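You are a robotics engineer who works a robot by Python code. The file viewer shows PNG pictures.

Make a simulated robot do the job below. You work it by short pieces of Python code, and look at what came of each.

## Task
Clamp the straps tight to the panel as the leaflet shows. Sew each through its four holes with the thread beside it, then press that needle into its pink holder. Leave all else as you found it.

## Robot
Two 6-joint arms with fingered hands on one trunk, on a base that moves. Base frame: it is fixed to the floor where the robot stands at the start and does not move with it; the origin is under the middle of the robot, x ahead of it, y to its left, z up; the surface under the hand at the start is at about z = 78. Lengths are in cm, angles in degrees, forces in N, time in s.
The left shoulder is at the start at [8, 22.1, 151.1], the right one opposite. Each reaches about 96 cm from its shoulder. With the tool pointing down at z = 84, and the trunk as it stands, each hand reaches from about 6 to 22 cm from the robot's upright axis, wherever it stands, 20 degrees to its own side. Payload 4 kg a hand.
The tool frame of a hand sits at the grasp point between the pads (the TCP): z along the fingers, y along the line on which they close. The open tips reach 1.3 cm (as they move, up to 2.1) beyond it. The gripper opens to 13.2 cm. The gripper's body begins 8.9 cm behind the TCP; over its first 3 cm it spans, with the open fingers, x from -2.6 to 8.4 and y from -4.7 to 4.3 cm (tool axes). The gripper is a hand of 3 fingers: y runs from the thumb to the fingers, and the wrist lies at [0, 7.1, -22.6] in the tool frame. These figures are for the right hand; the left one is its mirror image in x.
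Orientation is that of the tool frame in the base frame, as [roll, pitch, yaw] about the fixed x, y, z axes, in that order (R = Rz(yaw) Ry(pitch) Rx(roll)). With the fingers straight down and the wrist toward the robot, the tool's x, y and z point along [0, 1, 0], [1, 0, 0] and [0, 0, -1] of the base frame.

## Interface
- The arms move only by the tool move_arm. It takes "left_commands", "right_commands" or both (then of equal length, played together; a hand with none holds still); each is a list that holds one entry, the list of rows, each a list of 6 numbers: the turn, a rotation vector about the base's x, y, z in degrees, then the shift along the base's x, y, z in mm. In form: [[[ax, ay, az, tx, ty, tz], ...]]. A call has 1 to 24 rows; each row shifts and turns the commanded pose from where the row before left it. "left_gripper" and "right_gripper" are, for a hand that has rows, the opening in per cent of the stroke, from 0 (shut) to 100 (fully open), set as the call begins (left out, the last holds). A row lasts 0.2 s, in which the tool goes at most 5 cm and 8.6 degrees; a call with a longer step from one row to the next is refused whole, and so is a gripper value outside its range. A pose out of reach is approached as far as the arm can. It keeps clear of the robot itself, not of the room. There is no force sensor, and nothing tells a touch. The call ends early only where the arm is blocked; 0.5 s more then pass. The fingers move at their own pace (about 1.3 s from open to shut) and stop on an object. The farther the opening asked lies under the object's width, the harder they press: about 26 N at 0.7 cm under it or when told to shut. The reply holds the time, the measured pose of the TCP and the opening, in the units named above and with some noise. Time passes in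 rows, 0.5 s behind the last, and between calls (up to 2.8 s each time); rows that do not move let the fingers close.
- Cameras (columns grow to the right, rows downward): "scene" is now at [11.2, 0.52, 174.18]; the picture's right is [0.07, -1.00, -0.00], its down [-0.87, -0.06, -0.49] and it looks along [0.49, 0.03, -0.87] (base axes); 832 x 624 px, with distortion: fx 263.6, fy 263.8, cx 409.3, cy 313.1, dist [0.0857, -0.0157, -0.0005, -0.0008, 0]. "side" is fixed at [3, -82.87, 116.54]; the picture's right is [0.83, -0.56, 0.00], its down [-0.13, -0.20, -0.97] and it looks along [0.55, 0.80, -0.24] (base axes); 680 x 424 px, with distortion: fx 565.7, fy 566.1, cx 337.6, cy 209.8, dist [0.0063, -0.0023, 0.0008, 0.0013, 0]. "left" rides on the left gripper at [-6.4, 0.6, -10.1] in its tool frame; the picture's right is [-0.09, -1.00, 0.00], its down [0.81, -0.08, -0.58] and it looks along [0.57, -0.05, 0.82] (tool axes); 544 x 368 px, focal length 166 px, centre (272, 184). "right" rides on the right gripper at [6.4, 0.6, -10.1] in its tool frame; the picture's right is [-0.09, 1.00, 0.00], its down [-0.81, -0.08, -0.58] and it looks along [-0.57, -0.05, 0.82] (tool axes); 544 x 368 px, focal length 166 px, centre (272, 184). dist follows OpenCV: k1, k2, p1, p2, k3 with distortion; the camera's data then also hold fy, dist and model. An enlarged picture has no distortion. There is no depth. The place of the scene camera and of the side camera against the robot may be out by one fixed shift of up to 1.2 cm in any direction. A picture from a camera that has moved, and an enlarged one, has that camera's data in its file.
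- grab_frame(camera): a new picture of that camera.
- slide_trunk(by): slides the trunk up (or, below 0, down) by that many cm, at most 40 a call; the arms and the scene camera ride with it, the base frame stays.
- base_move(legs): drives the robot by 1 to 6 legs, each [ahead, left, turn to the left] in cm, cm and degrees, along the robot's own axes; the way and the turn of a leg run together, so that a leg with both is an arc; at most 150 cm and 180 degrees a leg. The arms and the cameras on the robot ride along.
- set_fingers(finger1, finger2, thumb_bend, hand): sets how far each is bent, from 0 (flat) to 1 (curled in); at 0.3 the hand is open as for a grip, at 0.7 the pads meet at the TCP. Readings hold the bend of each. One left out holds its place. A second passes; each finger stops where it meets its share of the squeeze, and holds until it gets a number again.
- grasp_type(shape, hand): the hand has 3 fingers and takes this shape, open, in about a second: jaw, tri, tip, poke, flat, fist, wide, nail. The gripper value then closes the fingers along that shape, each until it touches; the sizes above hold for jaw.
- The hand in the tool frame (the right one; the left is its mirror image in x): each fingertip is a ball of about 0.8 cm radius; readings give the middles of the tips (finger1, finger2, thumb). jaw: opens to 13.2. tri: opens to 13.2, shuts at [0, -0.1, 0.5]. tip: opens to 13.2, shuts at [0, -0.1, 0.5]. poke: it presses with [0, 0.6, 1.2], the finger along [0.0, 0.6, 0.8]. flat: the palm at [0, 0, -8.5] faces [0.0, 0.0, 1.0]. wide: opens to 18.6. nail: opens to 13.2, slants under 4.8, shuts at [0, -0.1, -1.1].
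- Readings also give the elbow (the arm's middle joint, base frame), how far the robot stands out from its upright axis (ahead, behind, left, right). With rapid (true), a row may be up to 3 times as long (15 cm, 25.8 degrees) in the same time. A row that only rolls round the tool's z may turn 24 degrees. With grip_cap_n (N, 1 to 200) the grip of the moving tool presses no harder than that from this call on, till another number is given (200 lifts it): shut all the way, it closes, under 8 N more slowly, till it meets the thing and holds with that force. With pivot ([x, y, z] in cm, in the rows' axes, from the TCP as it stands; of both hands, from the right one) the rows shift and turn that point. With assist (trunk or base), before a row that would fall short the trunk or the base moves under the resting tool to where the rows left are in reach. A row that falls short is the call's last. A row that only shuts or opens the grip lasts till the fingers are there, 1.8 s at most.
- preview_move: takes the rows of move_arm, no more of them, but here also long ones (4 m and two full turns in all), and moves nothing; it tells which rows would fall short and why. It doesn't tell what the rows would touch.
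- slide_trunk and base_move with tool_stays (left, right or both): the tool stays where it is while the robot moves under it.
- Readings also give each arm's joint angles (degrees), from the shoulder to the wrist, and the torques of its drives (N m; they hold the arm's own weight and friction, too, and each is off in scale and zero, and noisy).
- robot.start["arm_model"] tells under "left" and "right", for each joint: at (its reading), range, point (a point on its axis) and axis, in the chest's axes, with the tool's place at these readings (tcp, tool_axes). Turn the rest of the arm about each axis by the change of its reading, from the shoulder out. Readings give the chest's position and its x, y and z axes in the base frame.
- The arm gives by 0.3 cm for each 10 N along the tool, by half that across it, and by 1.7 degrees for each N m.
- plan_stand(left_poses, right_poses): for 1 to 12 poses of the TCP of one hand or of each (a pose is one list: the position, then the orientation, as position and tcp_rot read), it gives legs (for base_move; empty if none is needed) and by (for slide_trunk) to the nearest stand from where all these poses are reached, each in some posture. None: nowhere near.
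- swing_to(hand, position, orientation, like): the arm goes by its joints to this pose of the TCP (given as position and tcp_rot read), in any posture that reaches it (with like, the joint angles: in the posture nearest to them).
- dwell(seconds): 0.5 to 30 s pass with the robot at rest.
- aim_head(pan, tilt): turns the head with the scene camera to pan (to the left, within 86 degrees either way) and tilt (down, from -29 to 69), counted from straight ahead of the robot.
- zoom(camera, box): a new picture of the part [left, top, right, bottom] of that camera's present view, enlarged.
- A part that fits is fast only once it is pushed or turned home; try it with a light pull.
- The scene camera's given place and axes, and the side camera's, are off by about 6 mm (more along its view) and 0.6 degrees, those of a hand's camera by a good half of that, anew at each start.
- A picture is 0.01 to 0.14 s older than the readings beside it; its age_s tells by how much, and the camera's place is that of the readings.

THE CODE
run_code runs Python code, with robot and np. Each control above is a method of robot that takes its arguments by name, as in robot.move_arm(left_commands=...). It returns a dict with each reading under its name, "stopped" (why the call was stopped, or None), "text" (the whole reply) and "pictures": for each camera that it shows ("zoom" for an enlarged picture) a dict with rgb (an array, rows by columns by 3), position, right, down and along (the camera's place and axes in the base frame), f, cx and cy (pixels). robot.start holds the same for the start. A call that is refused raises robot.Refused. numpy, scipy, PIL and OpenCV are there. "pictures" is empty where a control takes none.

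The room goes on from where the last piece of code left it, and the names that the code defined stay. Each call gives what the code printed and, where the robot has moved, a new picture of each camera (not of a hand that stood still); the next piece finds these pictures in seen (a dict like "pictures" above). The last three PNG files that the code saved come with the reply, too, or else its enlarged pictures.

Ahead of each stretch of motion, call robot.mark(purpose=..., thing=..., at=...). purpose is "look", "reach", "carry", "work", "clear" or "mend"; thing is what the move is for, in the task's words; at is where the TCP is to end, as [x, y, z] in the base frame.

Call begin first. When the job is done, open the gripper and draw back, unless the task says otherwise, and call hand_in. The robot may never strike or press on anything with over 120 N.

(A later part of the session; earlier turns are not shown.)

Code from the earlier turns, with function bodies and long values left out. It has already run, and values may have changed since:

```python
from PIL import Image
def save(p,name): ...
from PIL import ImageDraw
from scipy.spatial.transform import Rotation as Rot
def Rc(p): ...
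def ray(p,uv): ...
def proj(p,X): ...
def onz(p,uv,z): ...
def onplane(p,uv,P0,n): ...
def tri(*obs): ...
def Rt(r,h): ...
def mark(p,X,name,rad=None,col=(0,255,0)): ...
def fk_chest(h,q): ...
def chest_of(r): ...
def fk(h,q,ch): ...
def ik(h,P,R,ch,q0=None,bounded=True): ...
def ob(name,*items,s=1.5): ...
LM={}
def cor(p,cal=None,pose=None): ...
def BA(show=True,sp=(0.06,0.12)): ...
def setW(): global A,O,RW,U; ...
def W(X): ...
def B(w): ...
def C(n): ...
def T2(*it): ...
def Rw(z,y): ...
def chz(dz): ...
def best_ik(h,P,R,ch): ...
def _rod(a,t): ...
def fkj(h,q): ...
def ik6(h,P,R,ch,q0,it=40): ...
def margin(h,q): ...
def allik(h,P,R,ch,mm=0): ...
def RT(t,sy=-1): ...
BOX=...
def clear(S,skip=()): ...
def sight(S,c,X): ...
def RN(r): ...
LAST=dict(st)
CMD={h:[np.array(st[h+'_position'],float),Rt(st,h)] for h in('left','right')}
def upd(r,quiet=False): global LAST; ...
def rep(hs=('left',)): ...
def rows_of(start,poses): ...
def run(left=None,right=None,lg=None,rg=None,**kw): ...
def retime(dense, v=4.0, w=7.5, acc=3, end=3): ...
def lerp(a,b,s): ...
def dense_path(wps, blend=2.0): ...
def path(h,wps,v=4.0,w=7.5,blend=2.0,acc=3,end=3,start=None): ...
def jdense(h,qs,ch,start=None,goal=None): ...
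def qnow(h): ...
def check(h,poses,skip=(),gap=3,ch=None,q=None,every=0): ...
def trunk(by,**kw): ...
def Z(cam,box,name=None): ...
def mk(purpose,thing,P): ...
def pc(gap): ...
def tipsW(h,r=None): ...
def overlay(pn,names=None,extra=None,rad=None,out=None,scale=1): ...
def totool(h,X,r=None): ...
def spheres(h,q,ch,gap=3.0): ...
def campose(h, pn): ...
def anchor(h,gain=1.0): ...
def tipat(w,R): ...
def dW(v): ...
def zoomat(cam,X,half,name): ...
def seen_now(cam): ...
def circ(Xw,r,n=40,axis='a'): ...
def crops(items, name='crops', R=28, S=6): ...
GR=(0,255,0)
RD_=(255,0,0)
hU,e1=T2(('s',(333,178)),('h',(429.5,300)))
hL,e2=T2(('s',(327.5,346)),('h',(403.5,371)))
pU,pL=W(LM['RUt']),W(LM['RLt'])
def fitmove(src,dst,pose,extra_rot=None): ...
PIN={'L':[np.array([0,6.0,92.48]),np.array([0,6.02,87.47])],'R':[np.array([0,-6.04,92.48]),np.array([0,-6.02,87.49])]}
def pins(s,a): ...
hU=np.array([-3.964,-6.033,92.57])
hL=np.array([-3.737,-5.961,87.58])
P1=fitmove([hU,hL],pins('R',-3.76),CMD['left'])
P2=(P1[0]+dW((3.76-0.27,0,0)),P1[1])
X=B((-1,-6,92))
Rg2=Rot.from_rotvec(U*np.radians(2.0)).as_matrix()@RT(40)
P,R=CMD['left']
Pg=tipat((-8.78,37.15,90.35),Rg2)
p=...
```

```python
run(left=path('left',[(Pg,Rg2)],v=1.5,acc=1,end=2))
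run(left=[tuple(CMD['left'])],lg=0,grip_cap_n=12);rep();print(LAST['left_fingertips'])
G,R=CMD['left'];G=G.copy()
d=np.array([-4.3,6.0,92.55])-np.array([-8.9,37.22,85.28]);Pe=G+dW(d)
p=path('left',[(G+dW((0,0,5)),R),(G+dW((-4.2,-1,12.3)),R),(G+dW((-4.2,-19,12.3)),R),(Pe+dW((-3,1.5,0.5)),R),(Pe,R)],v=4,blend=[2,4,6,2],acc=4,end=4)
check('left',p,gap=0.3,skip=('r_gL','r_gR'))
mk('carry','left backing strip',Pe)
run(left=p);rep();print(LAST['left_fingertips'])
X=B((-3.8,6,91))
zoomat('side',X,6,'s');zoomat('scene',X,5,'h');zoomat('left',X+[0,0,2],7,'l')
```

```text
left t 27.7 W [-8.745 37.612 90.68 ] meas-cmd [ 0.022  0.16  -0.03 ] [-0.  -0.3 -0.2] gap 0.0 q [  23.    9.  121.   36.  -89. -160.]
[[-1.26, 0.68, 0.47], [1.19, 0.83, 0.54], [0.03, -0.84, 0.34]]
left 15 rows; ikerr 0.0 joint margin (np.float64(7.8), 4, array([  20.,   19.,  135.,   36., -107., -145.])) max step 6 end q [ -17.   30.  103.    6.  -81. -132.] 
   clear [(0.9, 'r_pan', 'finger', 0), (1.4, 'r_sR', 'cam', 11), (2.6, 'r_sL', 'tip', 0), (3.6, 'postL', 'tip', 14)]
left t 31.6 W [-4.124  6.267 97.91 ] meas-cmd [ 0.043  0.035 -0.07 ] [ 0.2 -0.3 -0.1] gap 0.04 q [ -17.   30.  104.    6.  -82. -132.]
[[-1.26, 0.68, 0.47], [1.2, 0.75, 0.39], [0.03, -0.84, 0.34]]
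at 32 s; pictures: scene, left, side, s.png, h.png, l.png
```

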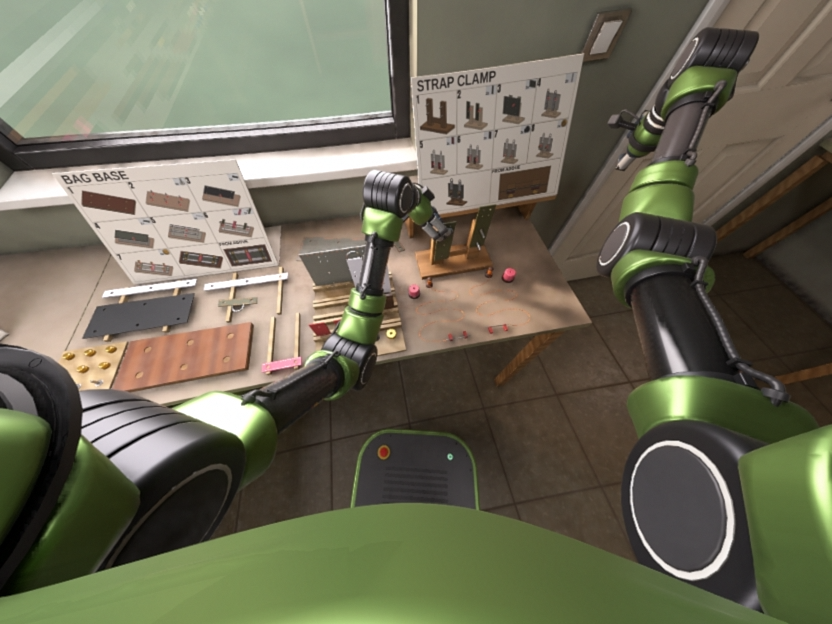

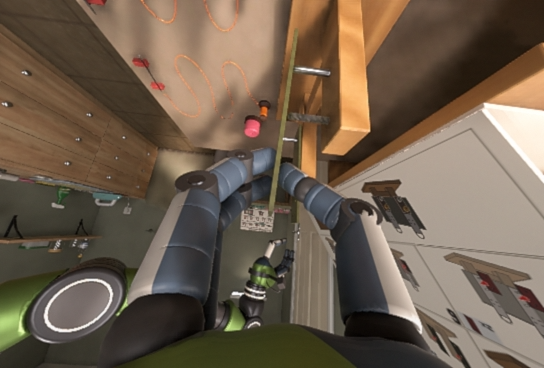

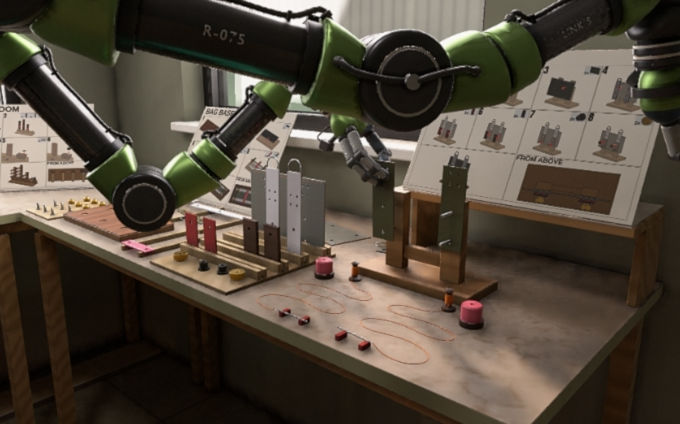

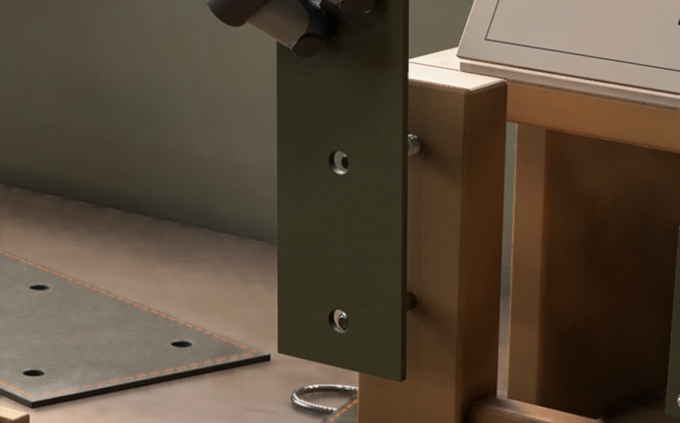

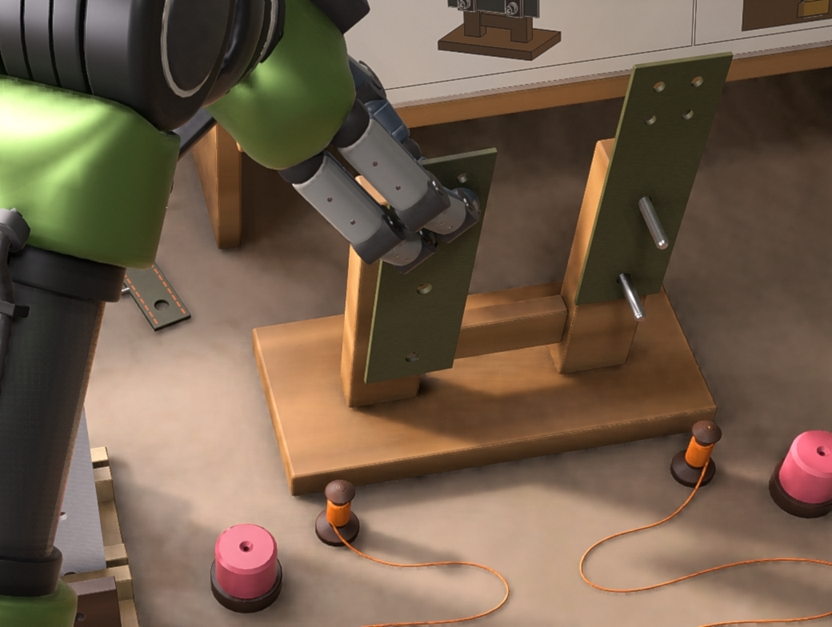

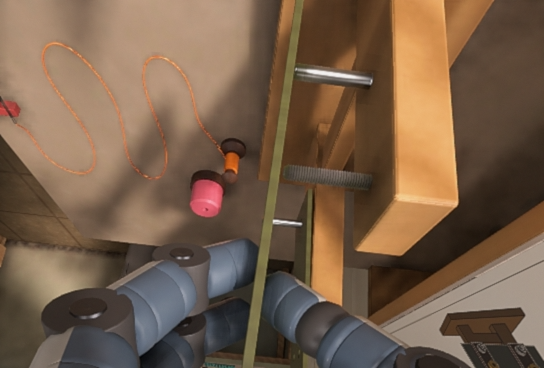

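```python
hU,e1=T2(('s',(339.5,161.5)),('h',(424,289)));hL,e2=T2(('s',(339.5,320.5)),('h',(411.5,357)));print(hU,e1,hL,e2)
pU,pL=pins('L',-3.46)
crops([(pn,None,[(circ(h,.37),GR),(circ(q,.2,20),RD_)]) for pn in('s','h') for h,q in((hU,pU),(hL,pL))])
print(W(LM['holdL']),proj(C('h'),LM['holdL']),proj(C('h'),LM['holdR']),proj(C('h'),LM['RUt']))
```

```text
[-4.012  5.916 92.601] [0.002 0.002] [-3.741  5.987 87.582] [0.002 0.002]
[-9.246 15.507 81.401] [245.718 547.18 ] [821.76  451.721] [663.402 245.868]
at 32 s; pictures: crops.png
```

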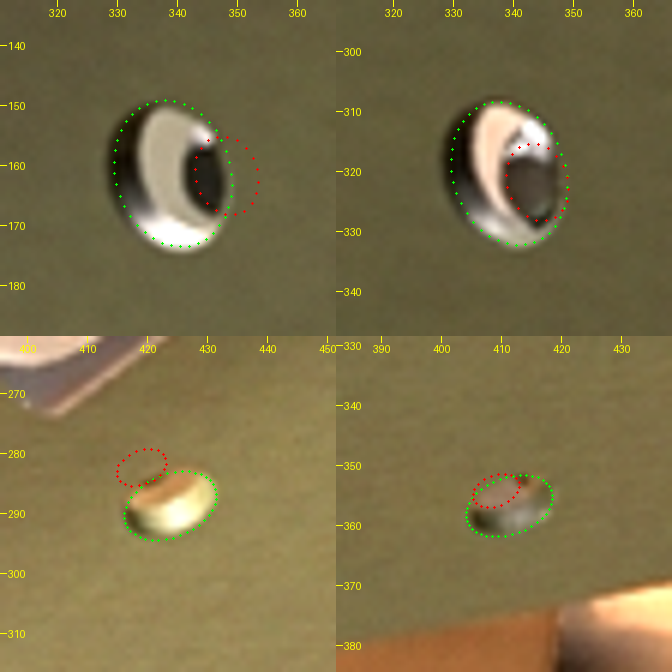

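```python
def slide_on(side,hU,hL,home,thing,v=0.8,extra_rot=None,front=None):
    a0=max(hU[0],hL[0])-0.02 if front is None else front
    P1=fitmove([hU,hL],pins(side,a0),CMD['left'],extra_rot)
    P2=(P1[0]+dW((home-a0,0,0)),P1[1])
    mk('carry',thing,P2[0])
    ok=run(left=[P1]+path('left',[P2],v=v,start=P1,acc=3,end=2));rep();return ok
slide_on('L',hU+[0,0.015,0],hL+[0,0.015,0],-0.25,'left backing strip')
zoomat('left',B((-1,6,92)),7,'l')
```

```text
rot(a,u,z) [-0.58  3.09  0.01] shift [ 0.115  0.043 -0.117]
left t 33.4 W [-0.132  6.379 97.86 ] meas-cmd [-0.016  0.023 -0.004] [ 0.2 -0.1 -0.3] gap 0.0 q [ -14.   35.   95.   10.  -80. -133.]
at 33 s; pictures: scene, left, side, l.png
```

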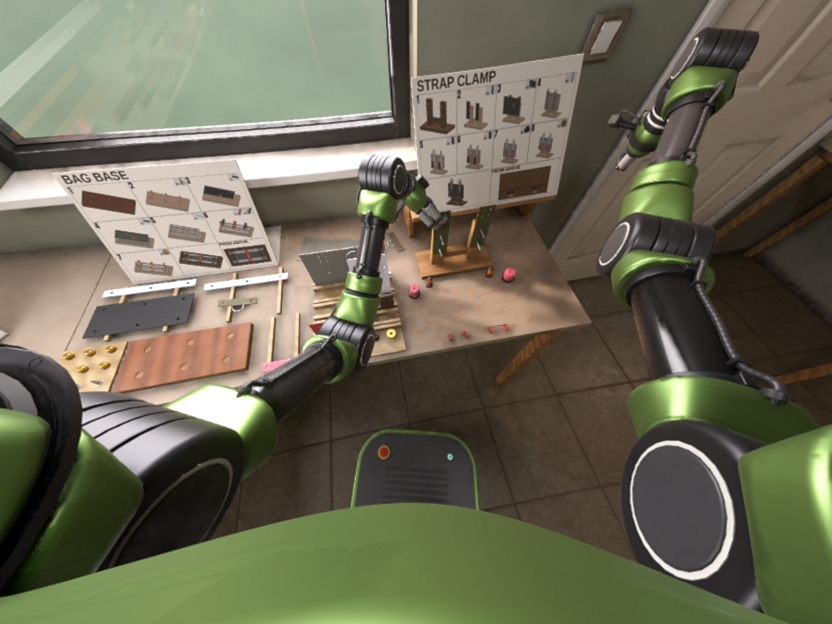

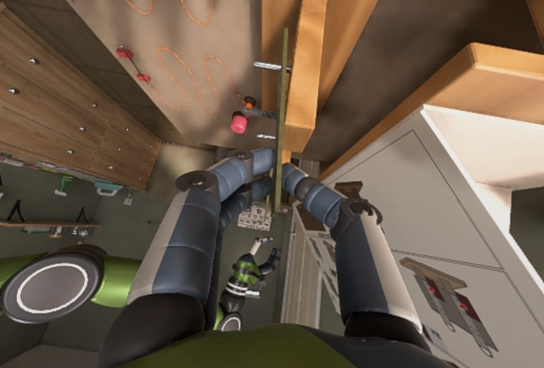

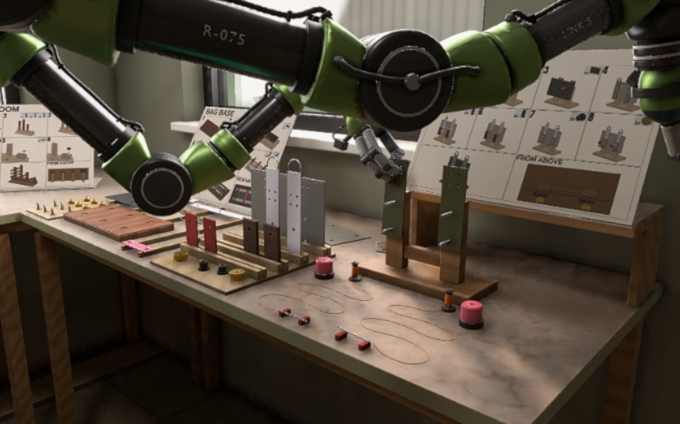

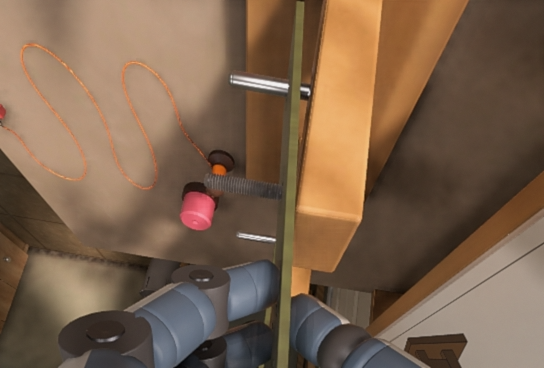

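```python
for k in('r_gL','r_gR'): BOX.pop(k)
BOX['gL']=((-0.6,0),(4.05,7.95),(85.8,100.5));BOX['gR']=((-0.6,0),(-7.95,-4.05),(85.8,100.5))
Rp=Rot.from_rotvec(U*np.radians(2.5)).as_matrix()@RT(25)
P,R=CMD['left']
Pg=tipat((-1.6,33.9,92.0),Rp)
mk('clear','left backing strip',P-6*R[:,2])
run(left=[(P,R)],lg=pc(2.4))
p=path('left',[(P-6.5*R[:,2],R),(B((-1,24,104)),lerp((P,R),(P,Rp),.6)[1]),(Pg-9*Rp[:,2],Rp),(Pg,Rp)],v=3.5,blend=[3,6,4],acc=3,end=4)
check('left',p,gap=2.4)
mk('reach','panel',Pg)
run(left=p);rep()
zoomat('left',B((-1.6,34,91)),7,'l');zoomat('side',B((-1,0,93)),9,'s');zoomat('scene',B((-1,0,93)),7,'h')
```

```text
left 15 rows; ikerr 0.0 joint margin (np.float64(11.3), 9, array([  12.,   33.,  112.,   19., -104., -155.])) max step 4 end q [  11.   23.  110.   17.  -92. -160.] 
   clear [(0.5, 'gL', 'tip', 1), (0.6, 'r_pan', 'tip', 12), (1.5, 'r_sL', 'finger', 14), (2.9, 'postL', 'tip', 0)]
left t 38.8 W [-1.566 34.141 92.51 ] meas-cmd [0.016 0.042 0.084] [ 0.5 -0.2 -0.1] gap 2.48 q [  11.   23.  112.   17.  -93. -161.]
at 39 s; pictures: scene, left, side, l.png, s.png, h.png
```

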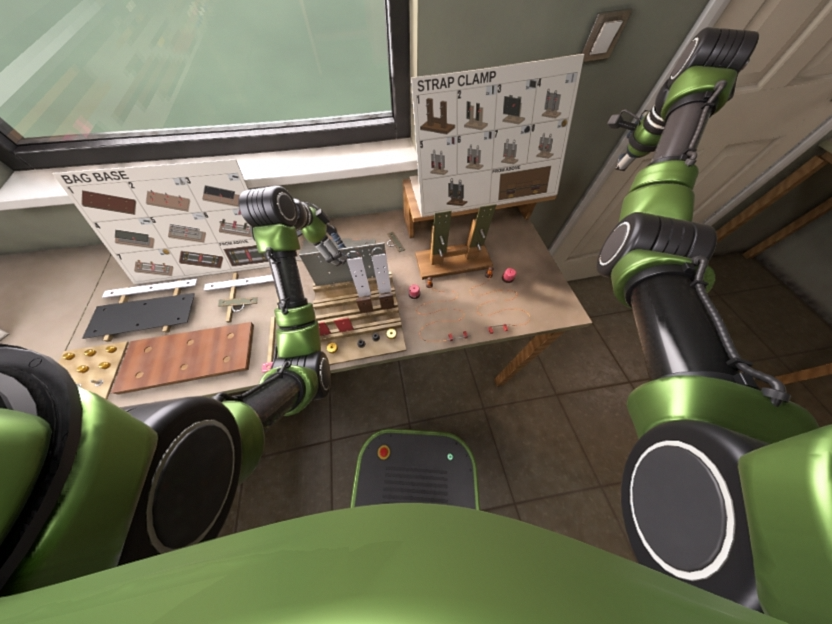

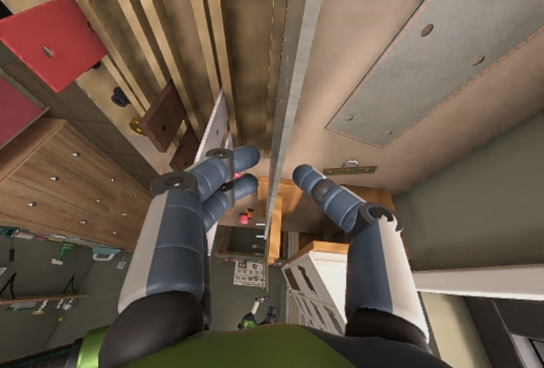

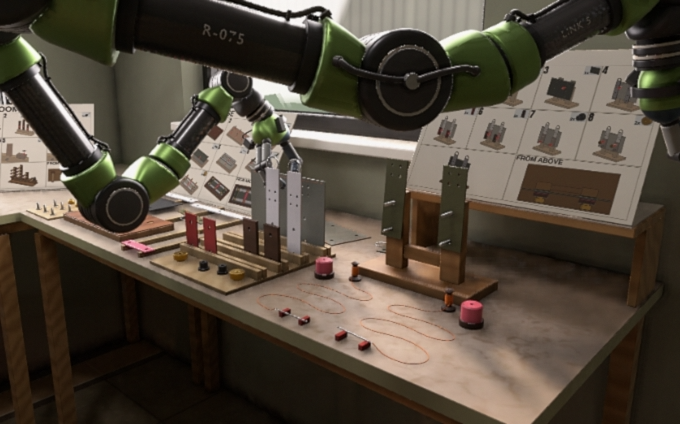

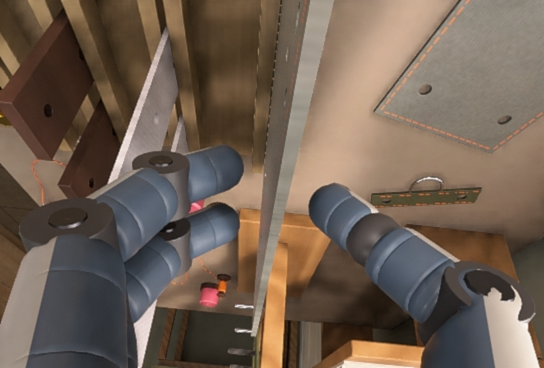

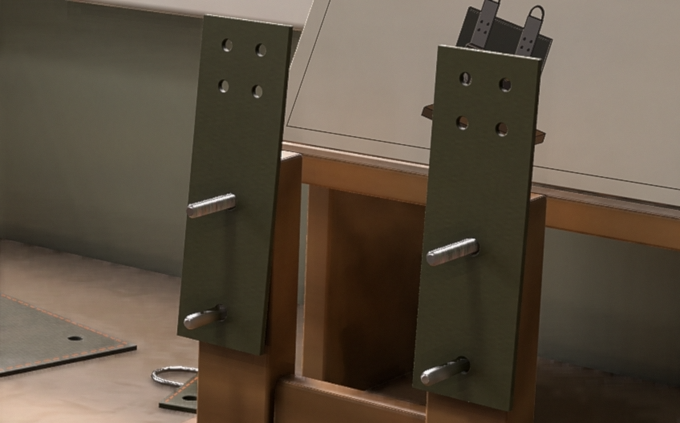

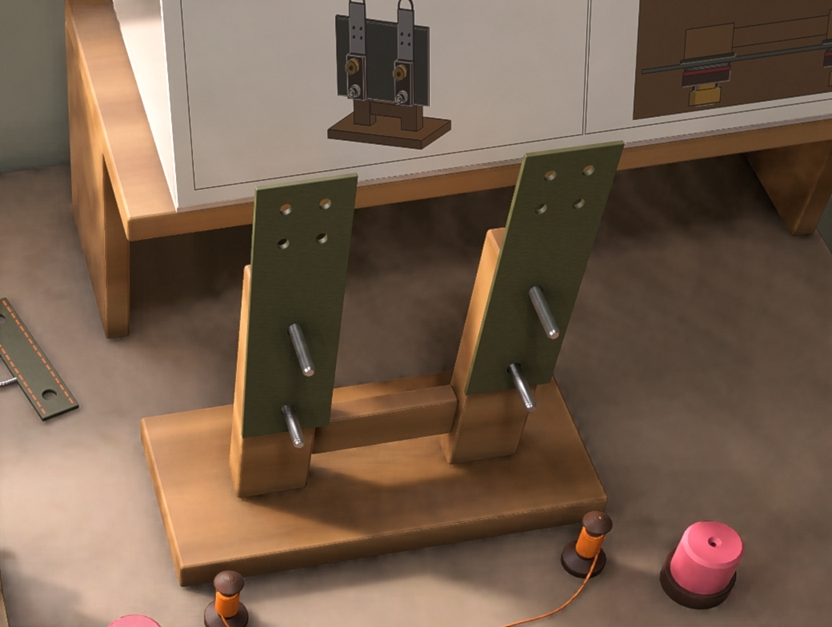

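```python
run(left=[tuple(CMD['left'])],lg=0,grip_cap_n=24);rep();print(LAST['left_fingertips'])
G,R=CMD['left'];G=G.copy()
d=np.array([-5.1,-6.03,92.55])-np.array([-1.88,28.0,85.78]);Pe=G+dW(d)
p=path('left',[(G+dW((0,0,6)),R),(G+dW((-3.2,-1,10.5)),R),(G+dW((-3.8,-20,10.5)),R),(Pe+dW((-0.8,3,0.3)),R),(Pe,R)],v=3.2,blend=[2,3,6,2],acc=4,end=4)
check('left',p,gap=0.3,skip=('r_pan',))
for P_,_ in p: print(W(P_)-W(G),end=';')
mk('carry','panel',Pe)
run(left=p);rep();print(LAST['left_fingertips'])
zoomat('side',B((-4.5,6,91)),6,'s');zoomat('scene',B((-4.5,0,92)),6.5,'h');zoomat('side',B((-4.5,-6,91)),6,'s2_')
```

```text
left t 40.6 W [-1.437 34.202 92.31 ] meas-cmd [ 0.144  0.103 -0.116] [ 0.3 -0.1 -0.1] gap 0.1 q [  11.   23.  111.   17.  -93. -161.]
[[-1.2, 0.5, 0.45], [1.18, 0.6, 0.41], [0.01, -0.73, 0.2]]
left 17 rows; ikerr 0.0 joint margin (np.float64(6.6), 5, array([   5.,   32.,  119.,   14., -108., -152.])) max step 5 end q [ -27.   42.   90.   -9.  -89. -133.] 
   clear [(0.8, 'gL', 'finger', 14), (1.7, 'r_sL', 'finger', 0), (2.0, 'r_sR', 'tip', 7), (3.9, 'gR', 'tip', 16)]
[0.    0.    0.789];[0.    0.    2.366];[-0.044 -0.014  4.731];[-1.154 -0.361  7.623];[-2.805 -1.593  9.912];[-3.313 -4.581 10.5  ];[-3.413 -7.735 10.5  ];[ -3.512 -10.888  10.5  ];[ -3.612 -14.042  10.499];[ -3.707 -17.192  10.373];[ -3.791 -20.323   9.997];[ -3.865 -23.412   9.365];[ -3.929 -26.444   8.496];[ -3.984 -29.458   7.563];[ -3.793 -31.749   7.024];[ -3.422 -33.271   6.846];[ -3.22 -34.03   6.77];left t 44.5 W [-4.895  0.062 99.29 ] meas-cmd [-0.094 -0.006  0.094] [ 0.6 -0.  -0.1] gap 0.13 q [ -27.   41.   92.   -9.  -90. -133.]
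[[-1.2, 0.5, 0.45], [1.18, 0.6, 0.41], [0.01, -0.73, 0.2]]
at 45 s; pictures: scene, left, side, s.png, h.png, s2_.png
```

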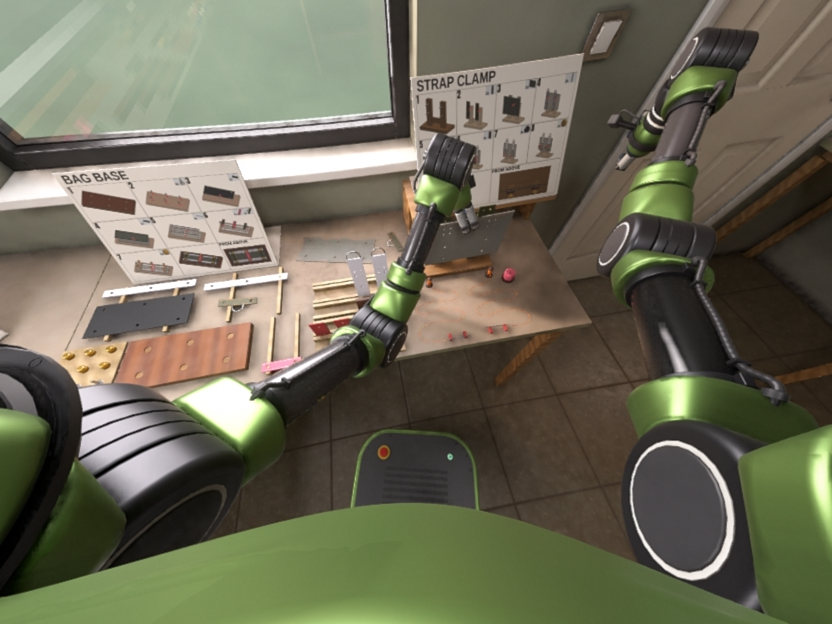

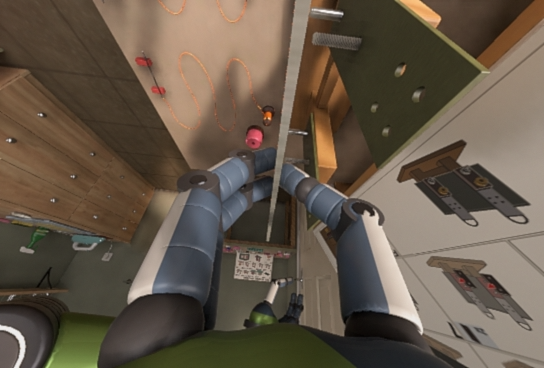

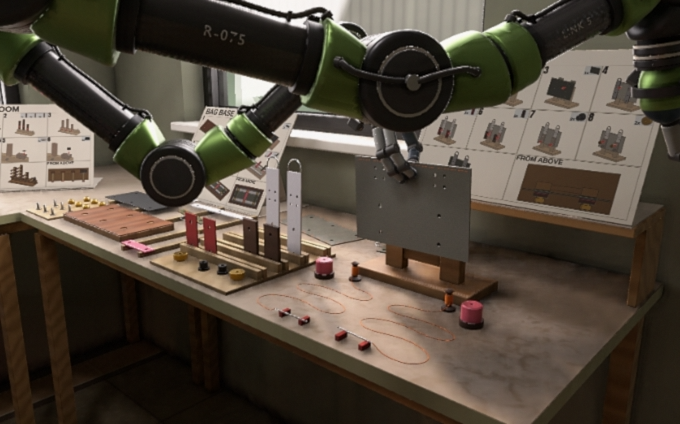

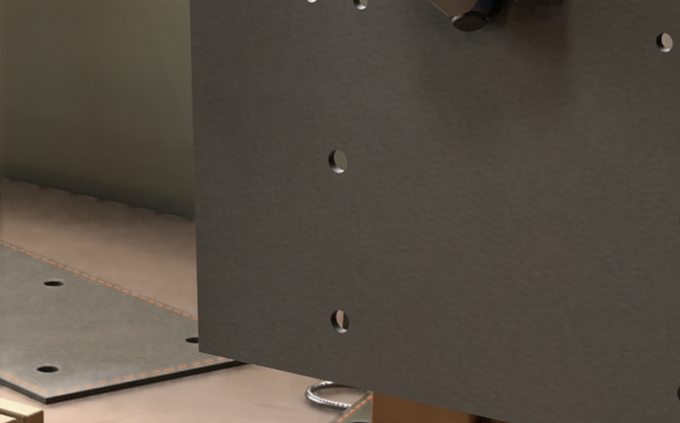

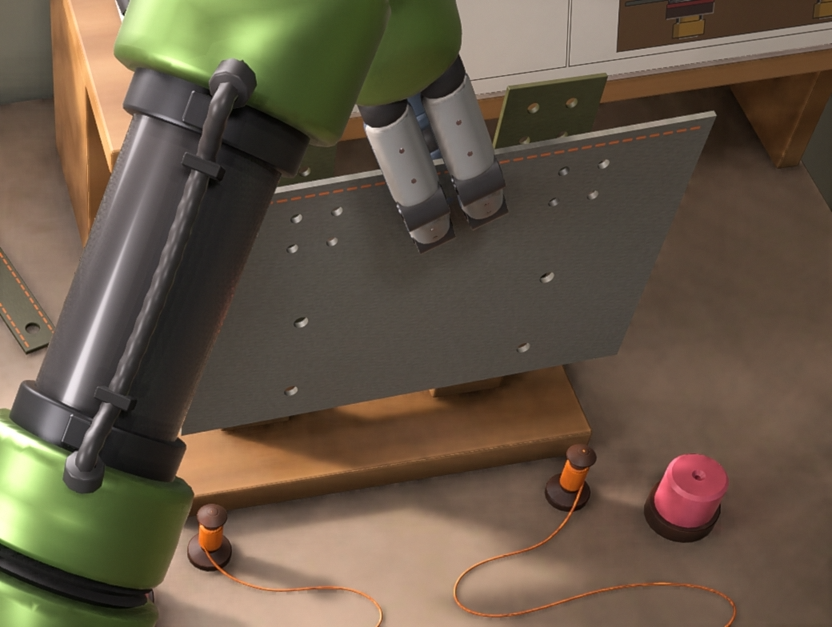

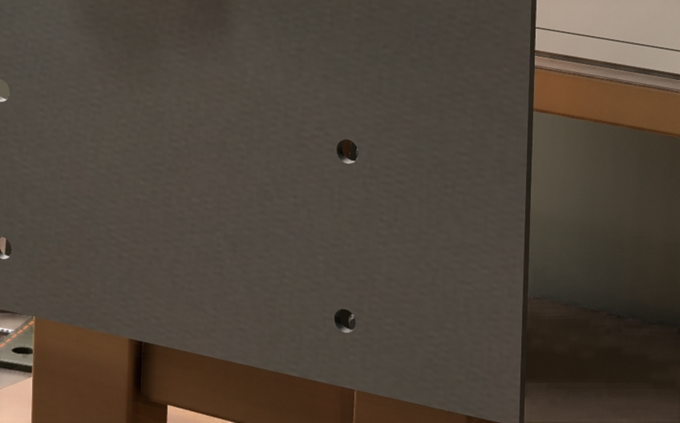

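```python
H=[T2(('s',(338,161)),('h',(300.5,322))),T2(('s',(340,321)),('h',(291,390.5))),T2(('s2_',(346.5,151.5)),('h',(546.5,277.5))),T2(('s2_',(345,321)),('h',(523,347)))]
for x in H: print(*x)
H=[x[0] for x in H]
crops([(pn,None,[(circ(h,.37),GR)]) for pn,h in zip(('s','s','s2_','s2_','h','h','h','h'),H+H)],R=20)
fitmove(H,pins('L',-3.9)+pins('R',-3.9),CMD['left'])
```

```text
[-4.732  5.912 92.637] [0.024 0.024]
[-4.549  5.843 87.655] [0.029 0.029]
[-4.424 -6.093 92.774] [0.035 0.035]
[-4.177 -6.159 87.771] [0.041 0.041]
rot(a,u,z) [ 0.6   2.46 -1.63] shift [ 0.571  0.114 -0.229]
at 45 s; pictures: crops.png
```

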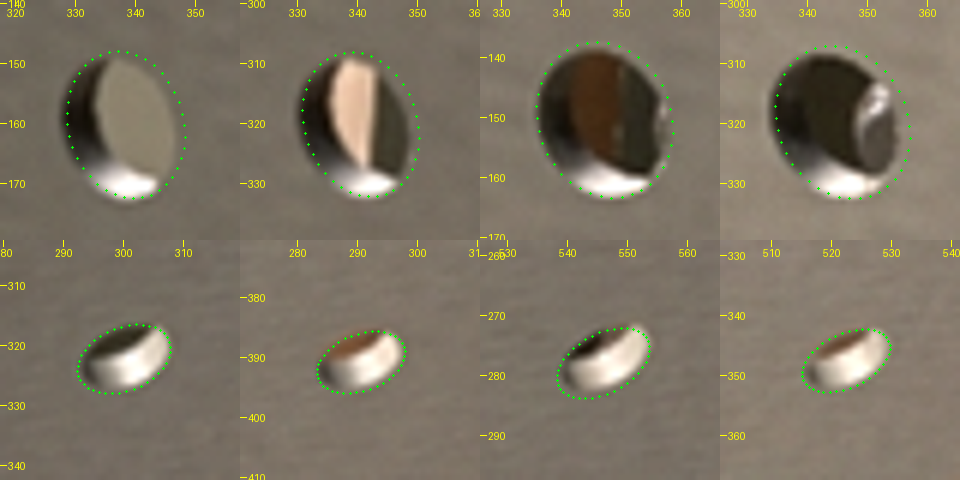

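```python
H=[h+[0,0.012,0] for h in H]
P1=fitmove(H,pins('L',-3.95)+pins('R',-3.95),CMD['left'])
P2=(P1[0]+dW((3.95-0.58,0,0)),P1[1])
mk('carry','panel',P2[0])
run(left=[P1,P1]+path('left',[P2],v=0.7,start=P1,acc=3,end=2));rep()
zoomat('side',B((-1,0,93)),9,'s');zoomat('scene',B((-1,0,93)),7,'h')
```

```text
rot(a,u,z) [ 0.6   2.46 -1.63] shift [ 0.521  0.102 -0.229]
left t 46.7 W [-0.534 -0.04  98.91 ] meas-cmd [-0.013 -0.121 -0.063] [ 0.3 -0.2 -0.3] gap 0.11 q [ -24.   47.   80.   -5.  -86. -136.]
at 47 s; pictures: scene, left, side, s.png, h.png
```

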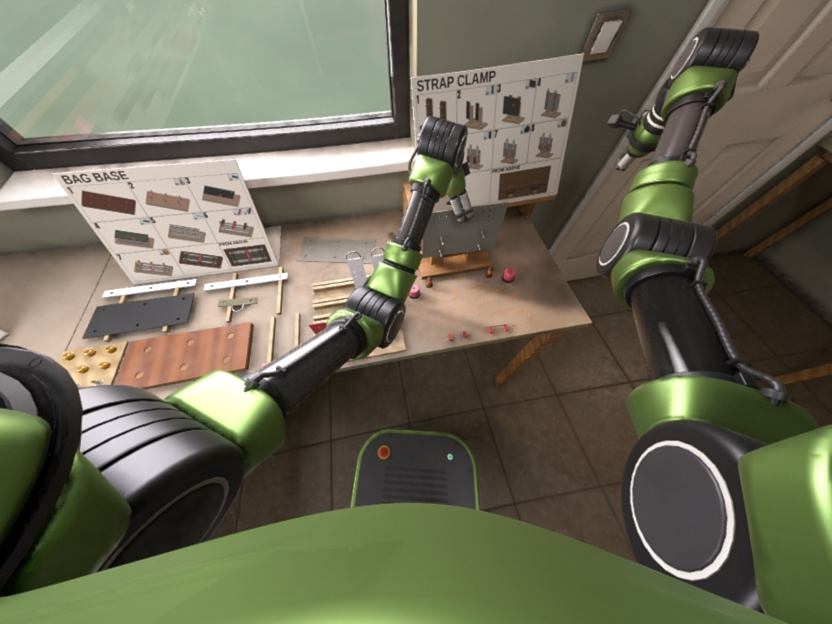

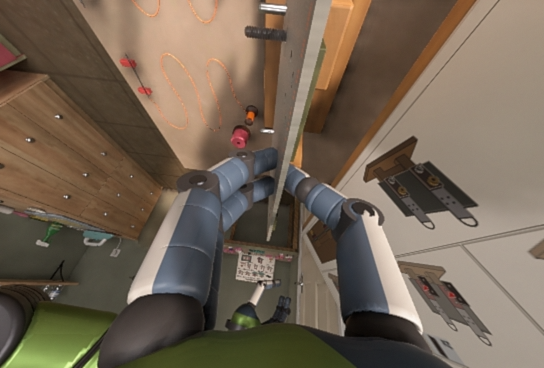

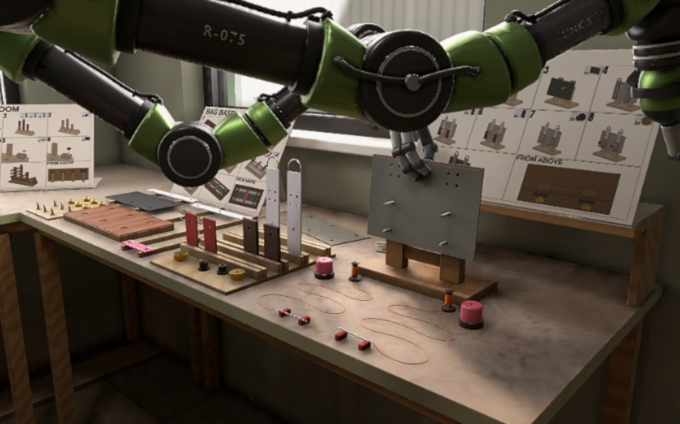

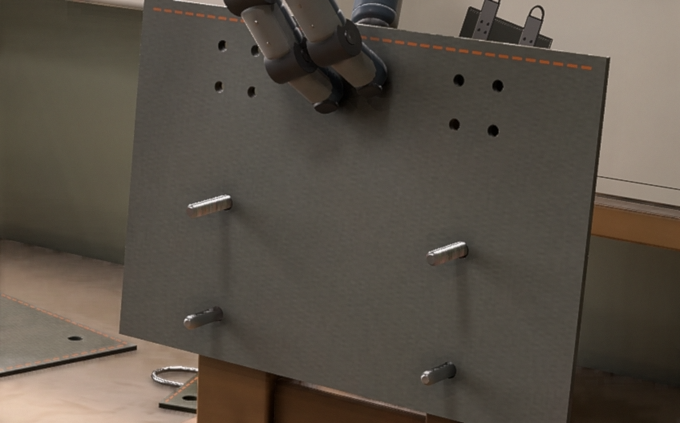

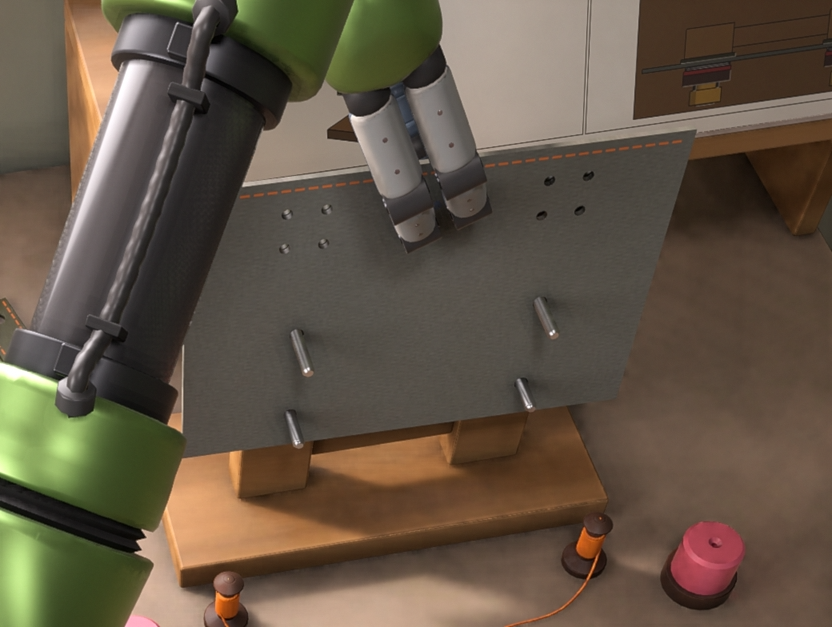

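```python
BOX.pop('r_pan');BOX['pan']=((-1.2,-0.2),(-10.1,10.1),(85.8,100.95))
Rs=Rot.from_rotvec(U*np.radians(4.5)).as_matrix()@RT(40)
P,R=CMD['left']
print(W(LM['sL_UL']),W(LM['sL_UR']),W(LM['sL_pin']),W(LM['sR_UL']),W(LM['sR_UR']),W(LM['sR_pin']))
Pg=tipat((-8.02,30.85,95.35),Rs)
mk('clear','panel',P-5*R[:,2])
run(left=[(P,R)],lg=pc(2.6))
p=path('left',[(P-6*R[:,2],R),(B((-5,20,104.5)),lerp((P,R),(P,Rs),.6)[1]),(B((-7.7,32,104)),Rs),(Pg-6.5*Rs[:,2],Rs),(Pg,Rs)],v=3.8,blend=[3,6,3,3],acc=3,end=4)
check('left',p,gap=2.6)
mk('reach','right strap',Pg)
run(left=p);rep()
zoomat('left',B((-8,31,95)),6,'l');zoomat('side',B((-8,31,95)),7,'s')
```

```text
[-8.249 31.8   92.122] [-8.234 30.013 92.151] [-8.438 30.923 85.376] [-8.217 25.502 92.145] [-8.222 23.673 92.156] [-8.392 24.594 85.333]
left 15 rows; ikerr 0.0 joint margin (np.float64(9.2), 9, array([  11.,   28.,  123.,   28., -106., -142.])) max step 8 end q [  14.   16.  122.   30.  -95. -149.] 
   clear [(0.5, 'pan', 'tip', 0), (0.6, 'r_sL', 'tip', 12), (1.7, 'gL', 'tip', 1), (2.8, 'r_sR', 'tip', 8)]
left t 51.5 W [-7.925 31.223 95.75 ] meas-cmd [0.067 0.071 0.041] [ 0.2 -0.2  0. ] gap 2.74 q [  14.   16.  123.   30.  -95. -149.]
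at 52 s; pictures: scene, left, side, l.png, s.png
```

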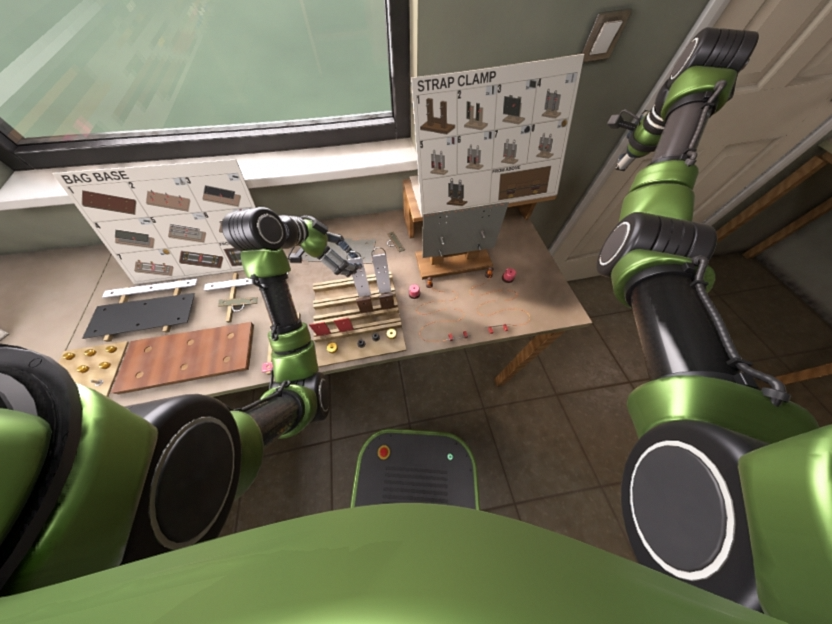

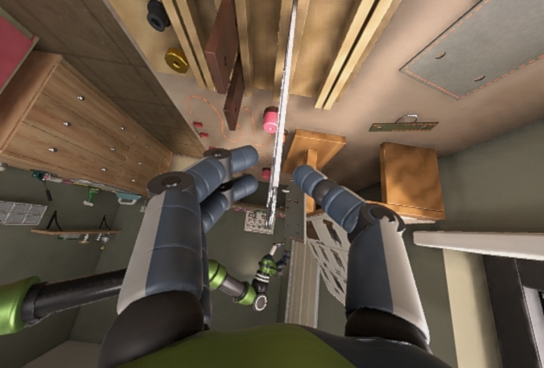

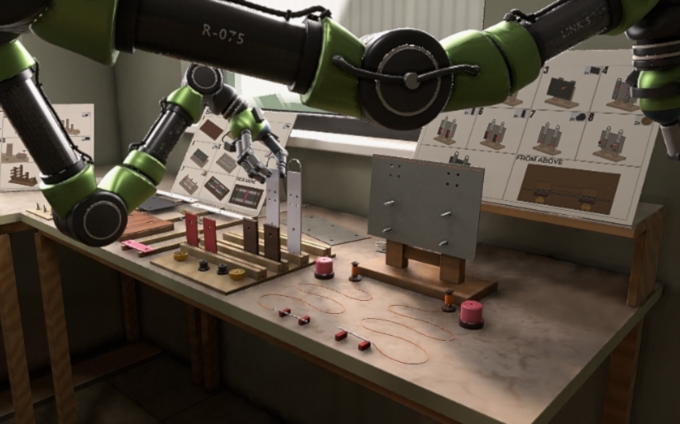

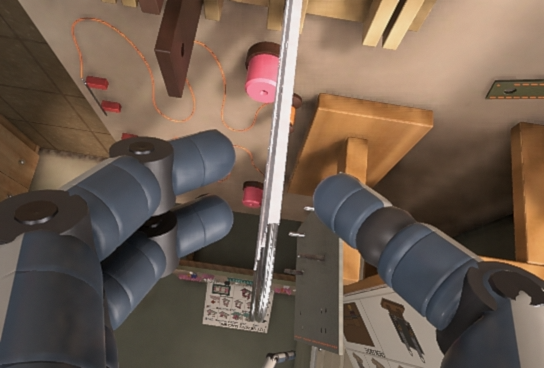

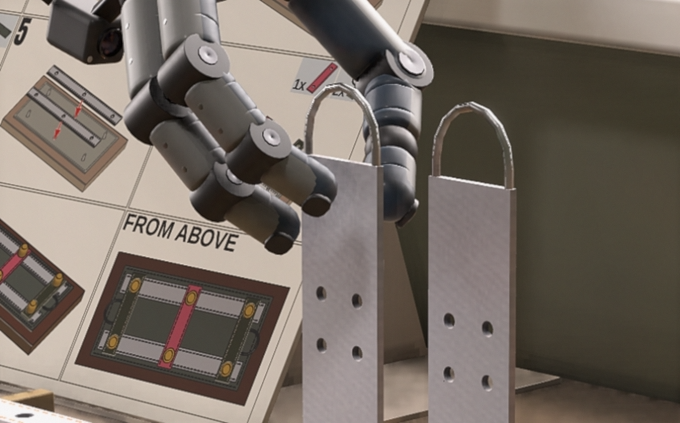

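```python
run(left=[tuple(CMD['left'])],lg=0,grip_cap_n=20);rep();print(LAST['left_fingertips'])
G,R=CMD['left'];G=G.copy()
d=np.array([-4.9,-6.03,92.45])-np.array([-8.44,30.92,85.38]);Pe=G+dW(d)
p=path('left',[(G+dW((0,0,5.5)),R),(G+dW((2.4,-0.5,9.3)),R),(G+dW((2.4,-12,9.3)),R),(Pe+dW((-1.3,7,0.2)),R),(Pe,R)],v=3.6,blend=[2,2,5,3],acc=4,end=4)
check('left',p,gap=0.3,skip=('r_sL',))
for P_,_ in p: print((W(P_)-W(G)).round(1),end=';')
mk('carry','right strap',Pe)
run(left=p);rep();print(LAST['left_fingertips'])
X=B((-4.5,-6,92))
zoomat('side',X,6.5,'s');zoomat('scene',X,5,'h');zoomat('left',X+[0,0,2],8,'l')
```

```text
left t 53.3 W [-7.881 31.233 95.79 ] meas-cmd [0.111 0.08  0.081] [ 0.2 -0.2  0. ] gap 0.01 q [  14.   16.  123.   30.  -95. -149.]
[[-1.17, 0.58, 0.44], [1.18, 0.64, 0.51], [0.0, -0.79, 0.28]]
left 16 rows; ikerr 0.0 joint margin (np.float64(10.5), 3, array([  13.,   28.,  122.,   30., -104., -143.])) max step 6 end q [ -27.   44.   87.   -1.  -81. -123.] 
   clear [(1.6, 'pan', 'tip', 15), (2.3, 'gR', 'tip', 15), (2.5, 'r_sR', 'tip', 0), (3.3, 'gL', 'tip', 11)]
[0.  0.  0.9];[0.  0.  2.6];[ 0.2 -0.   5.3];[ 1.8 -0.5  8.4];[ 2.4 -3.6  9.3];[ 2.4 -7.1  9.3];[  2.4 -10.7   9.2];[  2.4 -14.2   9. ];[  2.3 -17.7   8.7];[  2.3 -21.2   8.3];[  2.3 -24.7   7.9];[  2.3 -28.2   7.5];[  2.6 -31.7   7.2];[  3.1 -34.3   7.1];[  3.4 -36.1   7.1];[  3.5 -37.    7.1];left t 57.1 W [ -4.352  -5.693 102.72 ] meas-cmd [ 0.1    0.105 -0.059] [ 0.3 -0.2 -0.1] gap 0.01 q [ -27.   43.   89.   -1.  -81. -123.]
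[[-1.22, 0.45, 0.44], [1.18, 0.64, 0.51], [0.0, -0.79, 0.28]]
at 57 s; pictures: scene, left, side, s.png, h.png, l.png
```

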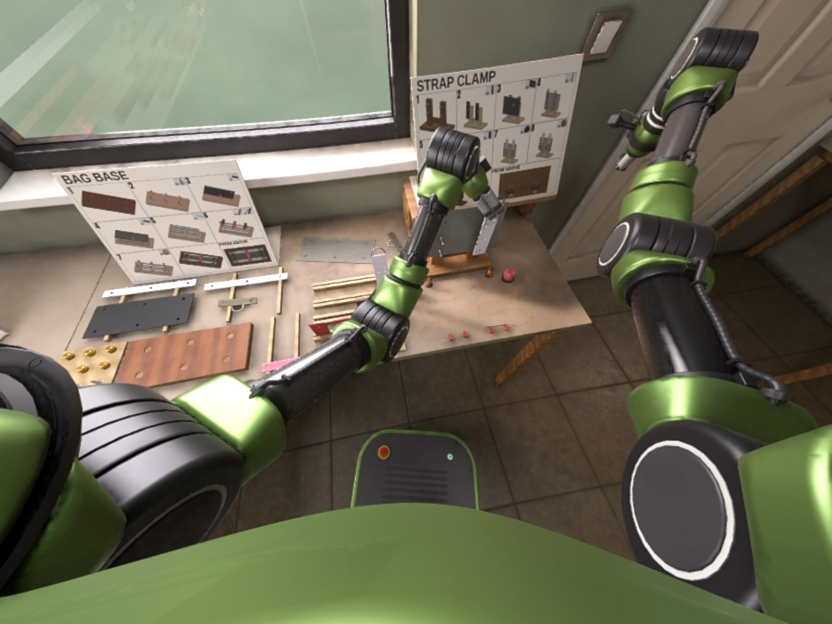

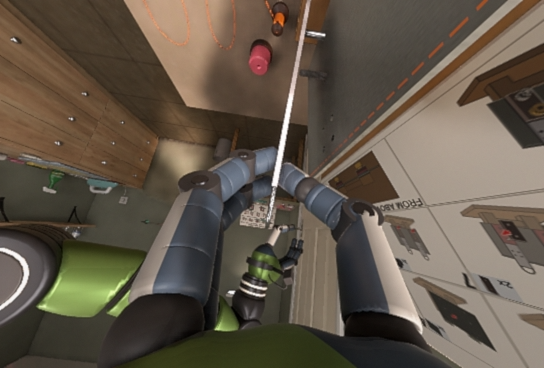

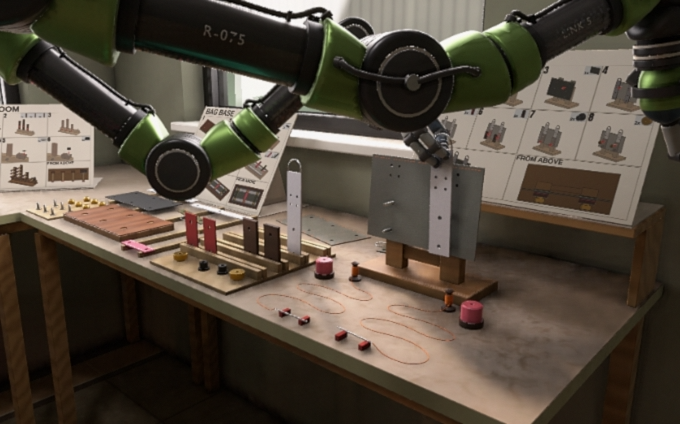

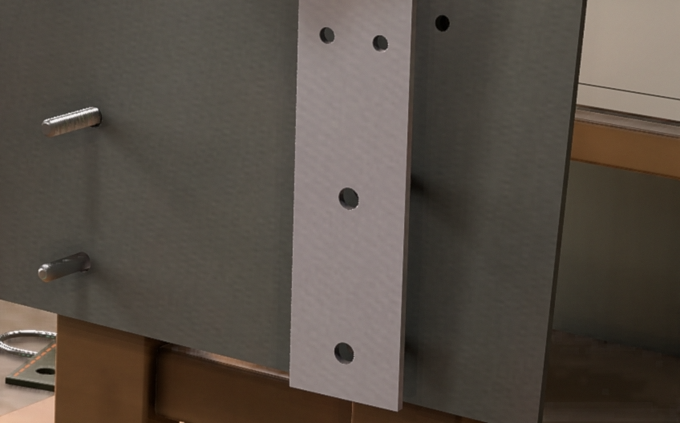

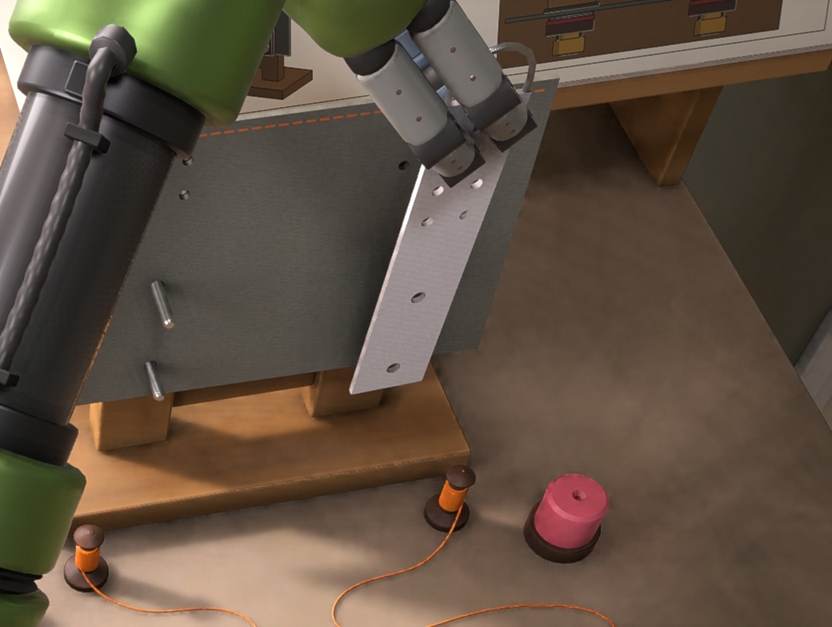

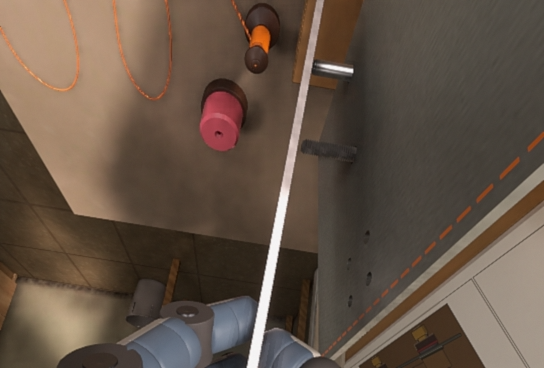

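```python
hU,e1=T2(('s',(348.5,198.5)),('h',(418,297.5)));hL,e2=T2(('s',(344,353)),('h',(393,367.5)));print(hU,e1,hL,e2)
print(T2(('s',(326.5,35)),('h',(427,222))),T2(('s',(380,43)),('h',(463.5,215))))
pU,pL=pins('R',-3.46)
crops([(pn,None,[(circ(h,.37),GR),(circ(q,.2,20),RD_)]) for pn in('s','h') for h,q in((hU,pU),(hL,pL))])
```

```text
[-3.985 -5.973 92.323] [0.024 0.024] [-3.753 -5.935 87.323] [0.026 0.026]
(array([-4.26 , -5.106, 97.338]), array([0.028, 0.028])) (array([-4.108, -6.868, 97.305]), array([0.009, 0.009]))
at 57 s; pictures: crops.png
```

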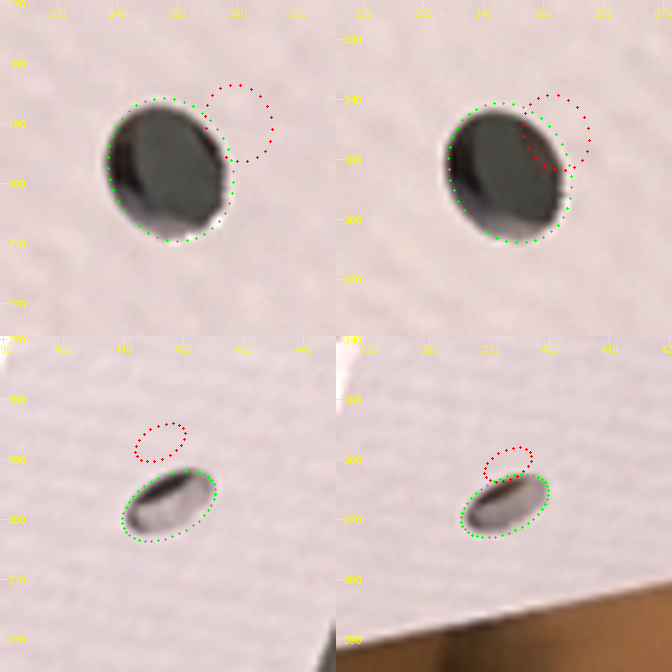

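```python
slide_on('R',hU+[0,0.01,-0.01],hL+[0,0.01,-0.01],-0.9,'right strap',extra_rot=(0,0,-2.5),front=-3.85)
zoomat('side',B((-1,0,95)),11,'s');zoomat('left',B((-1,-6,94)),8,'l')
```

```text
rot(a,u,z) [-0.15  2.65 -2.49] shift [ 0.019 -0.086  0.172]
left t 59.3 W [ -0.781  -5.787 102.87 ] meas-cmd [ 0.093  0.051 -0.094] [ 0.1 -0.4  0.2] gap 0.02 q [ -24.   49.   79.    4.  -78. -127.]
at 59 s; pictures: scene, left, side, s.png, l.png
```

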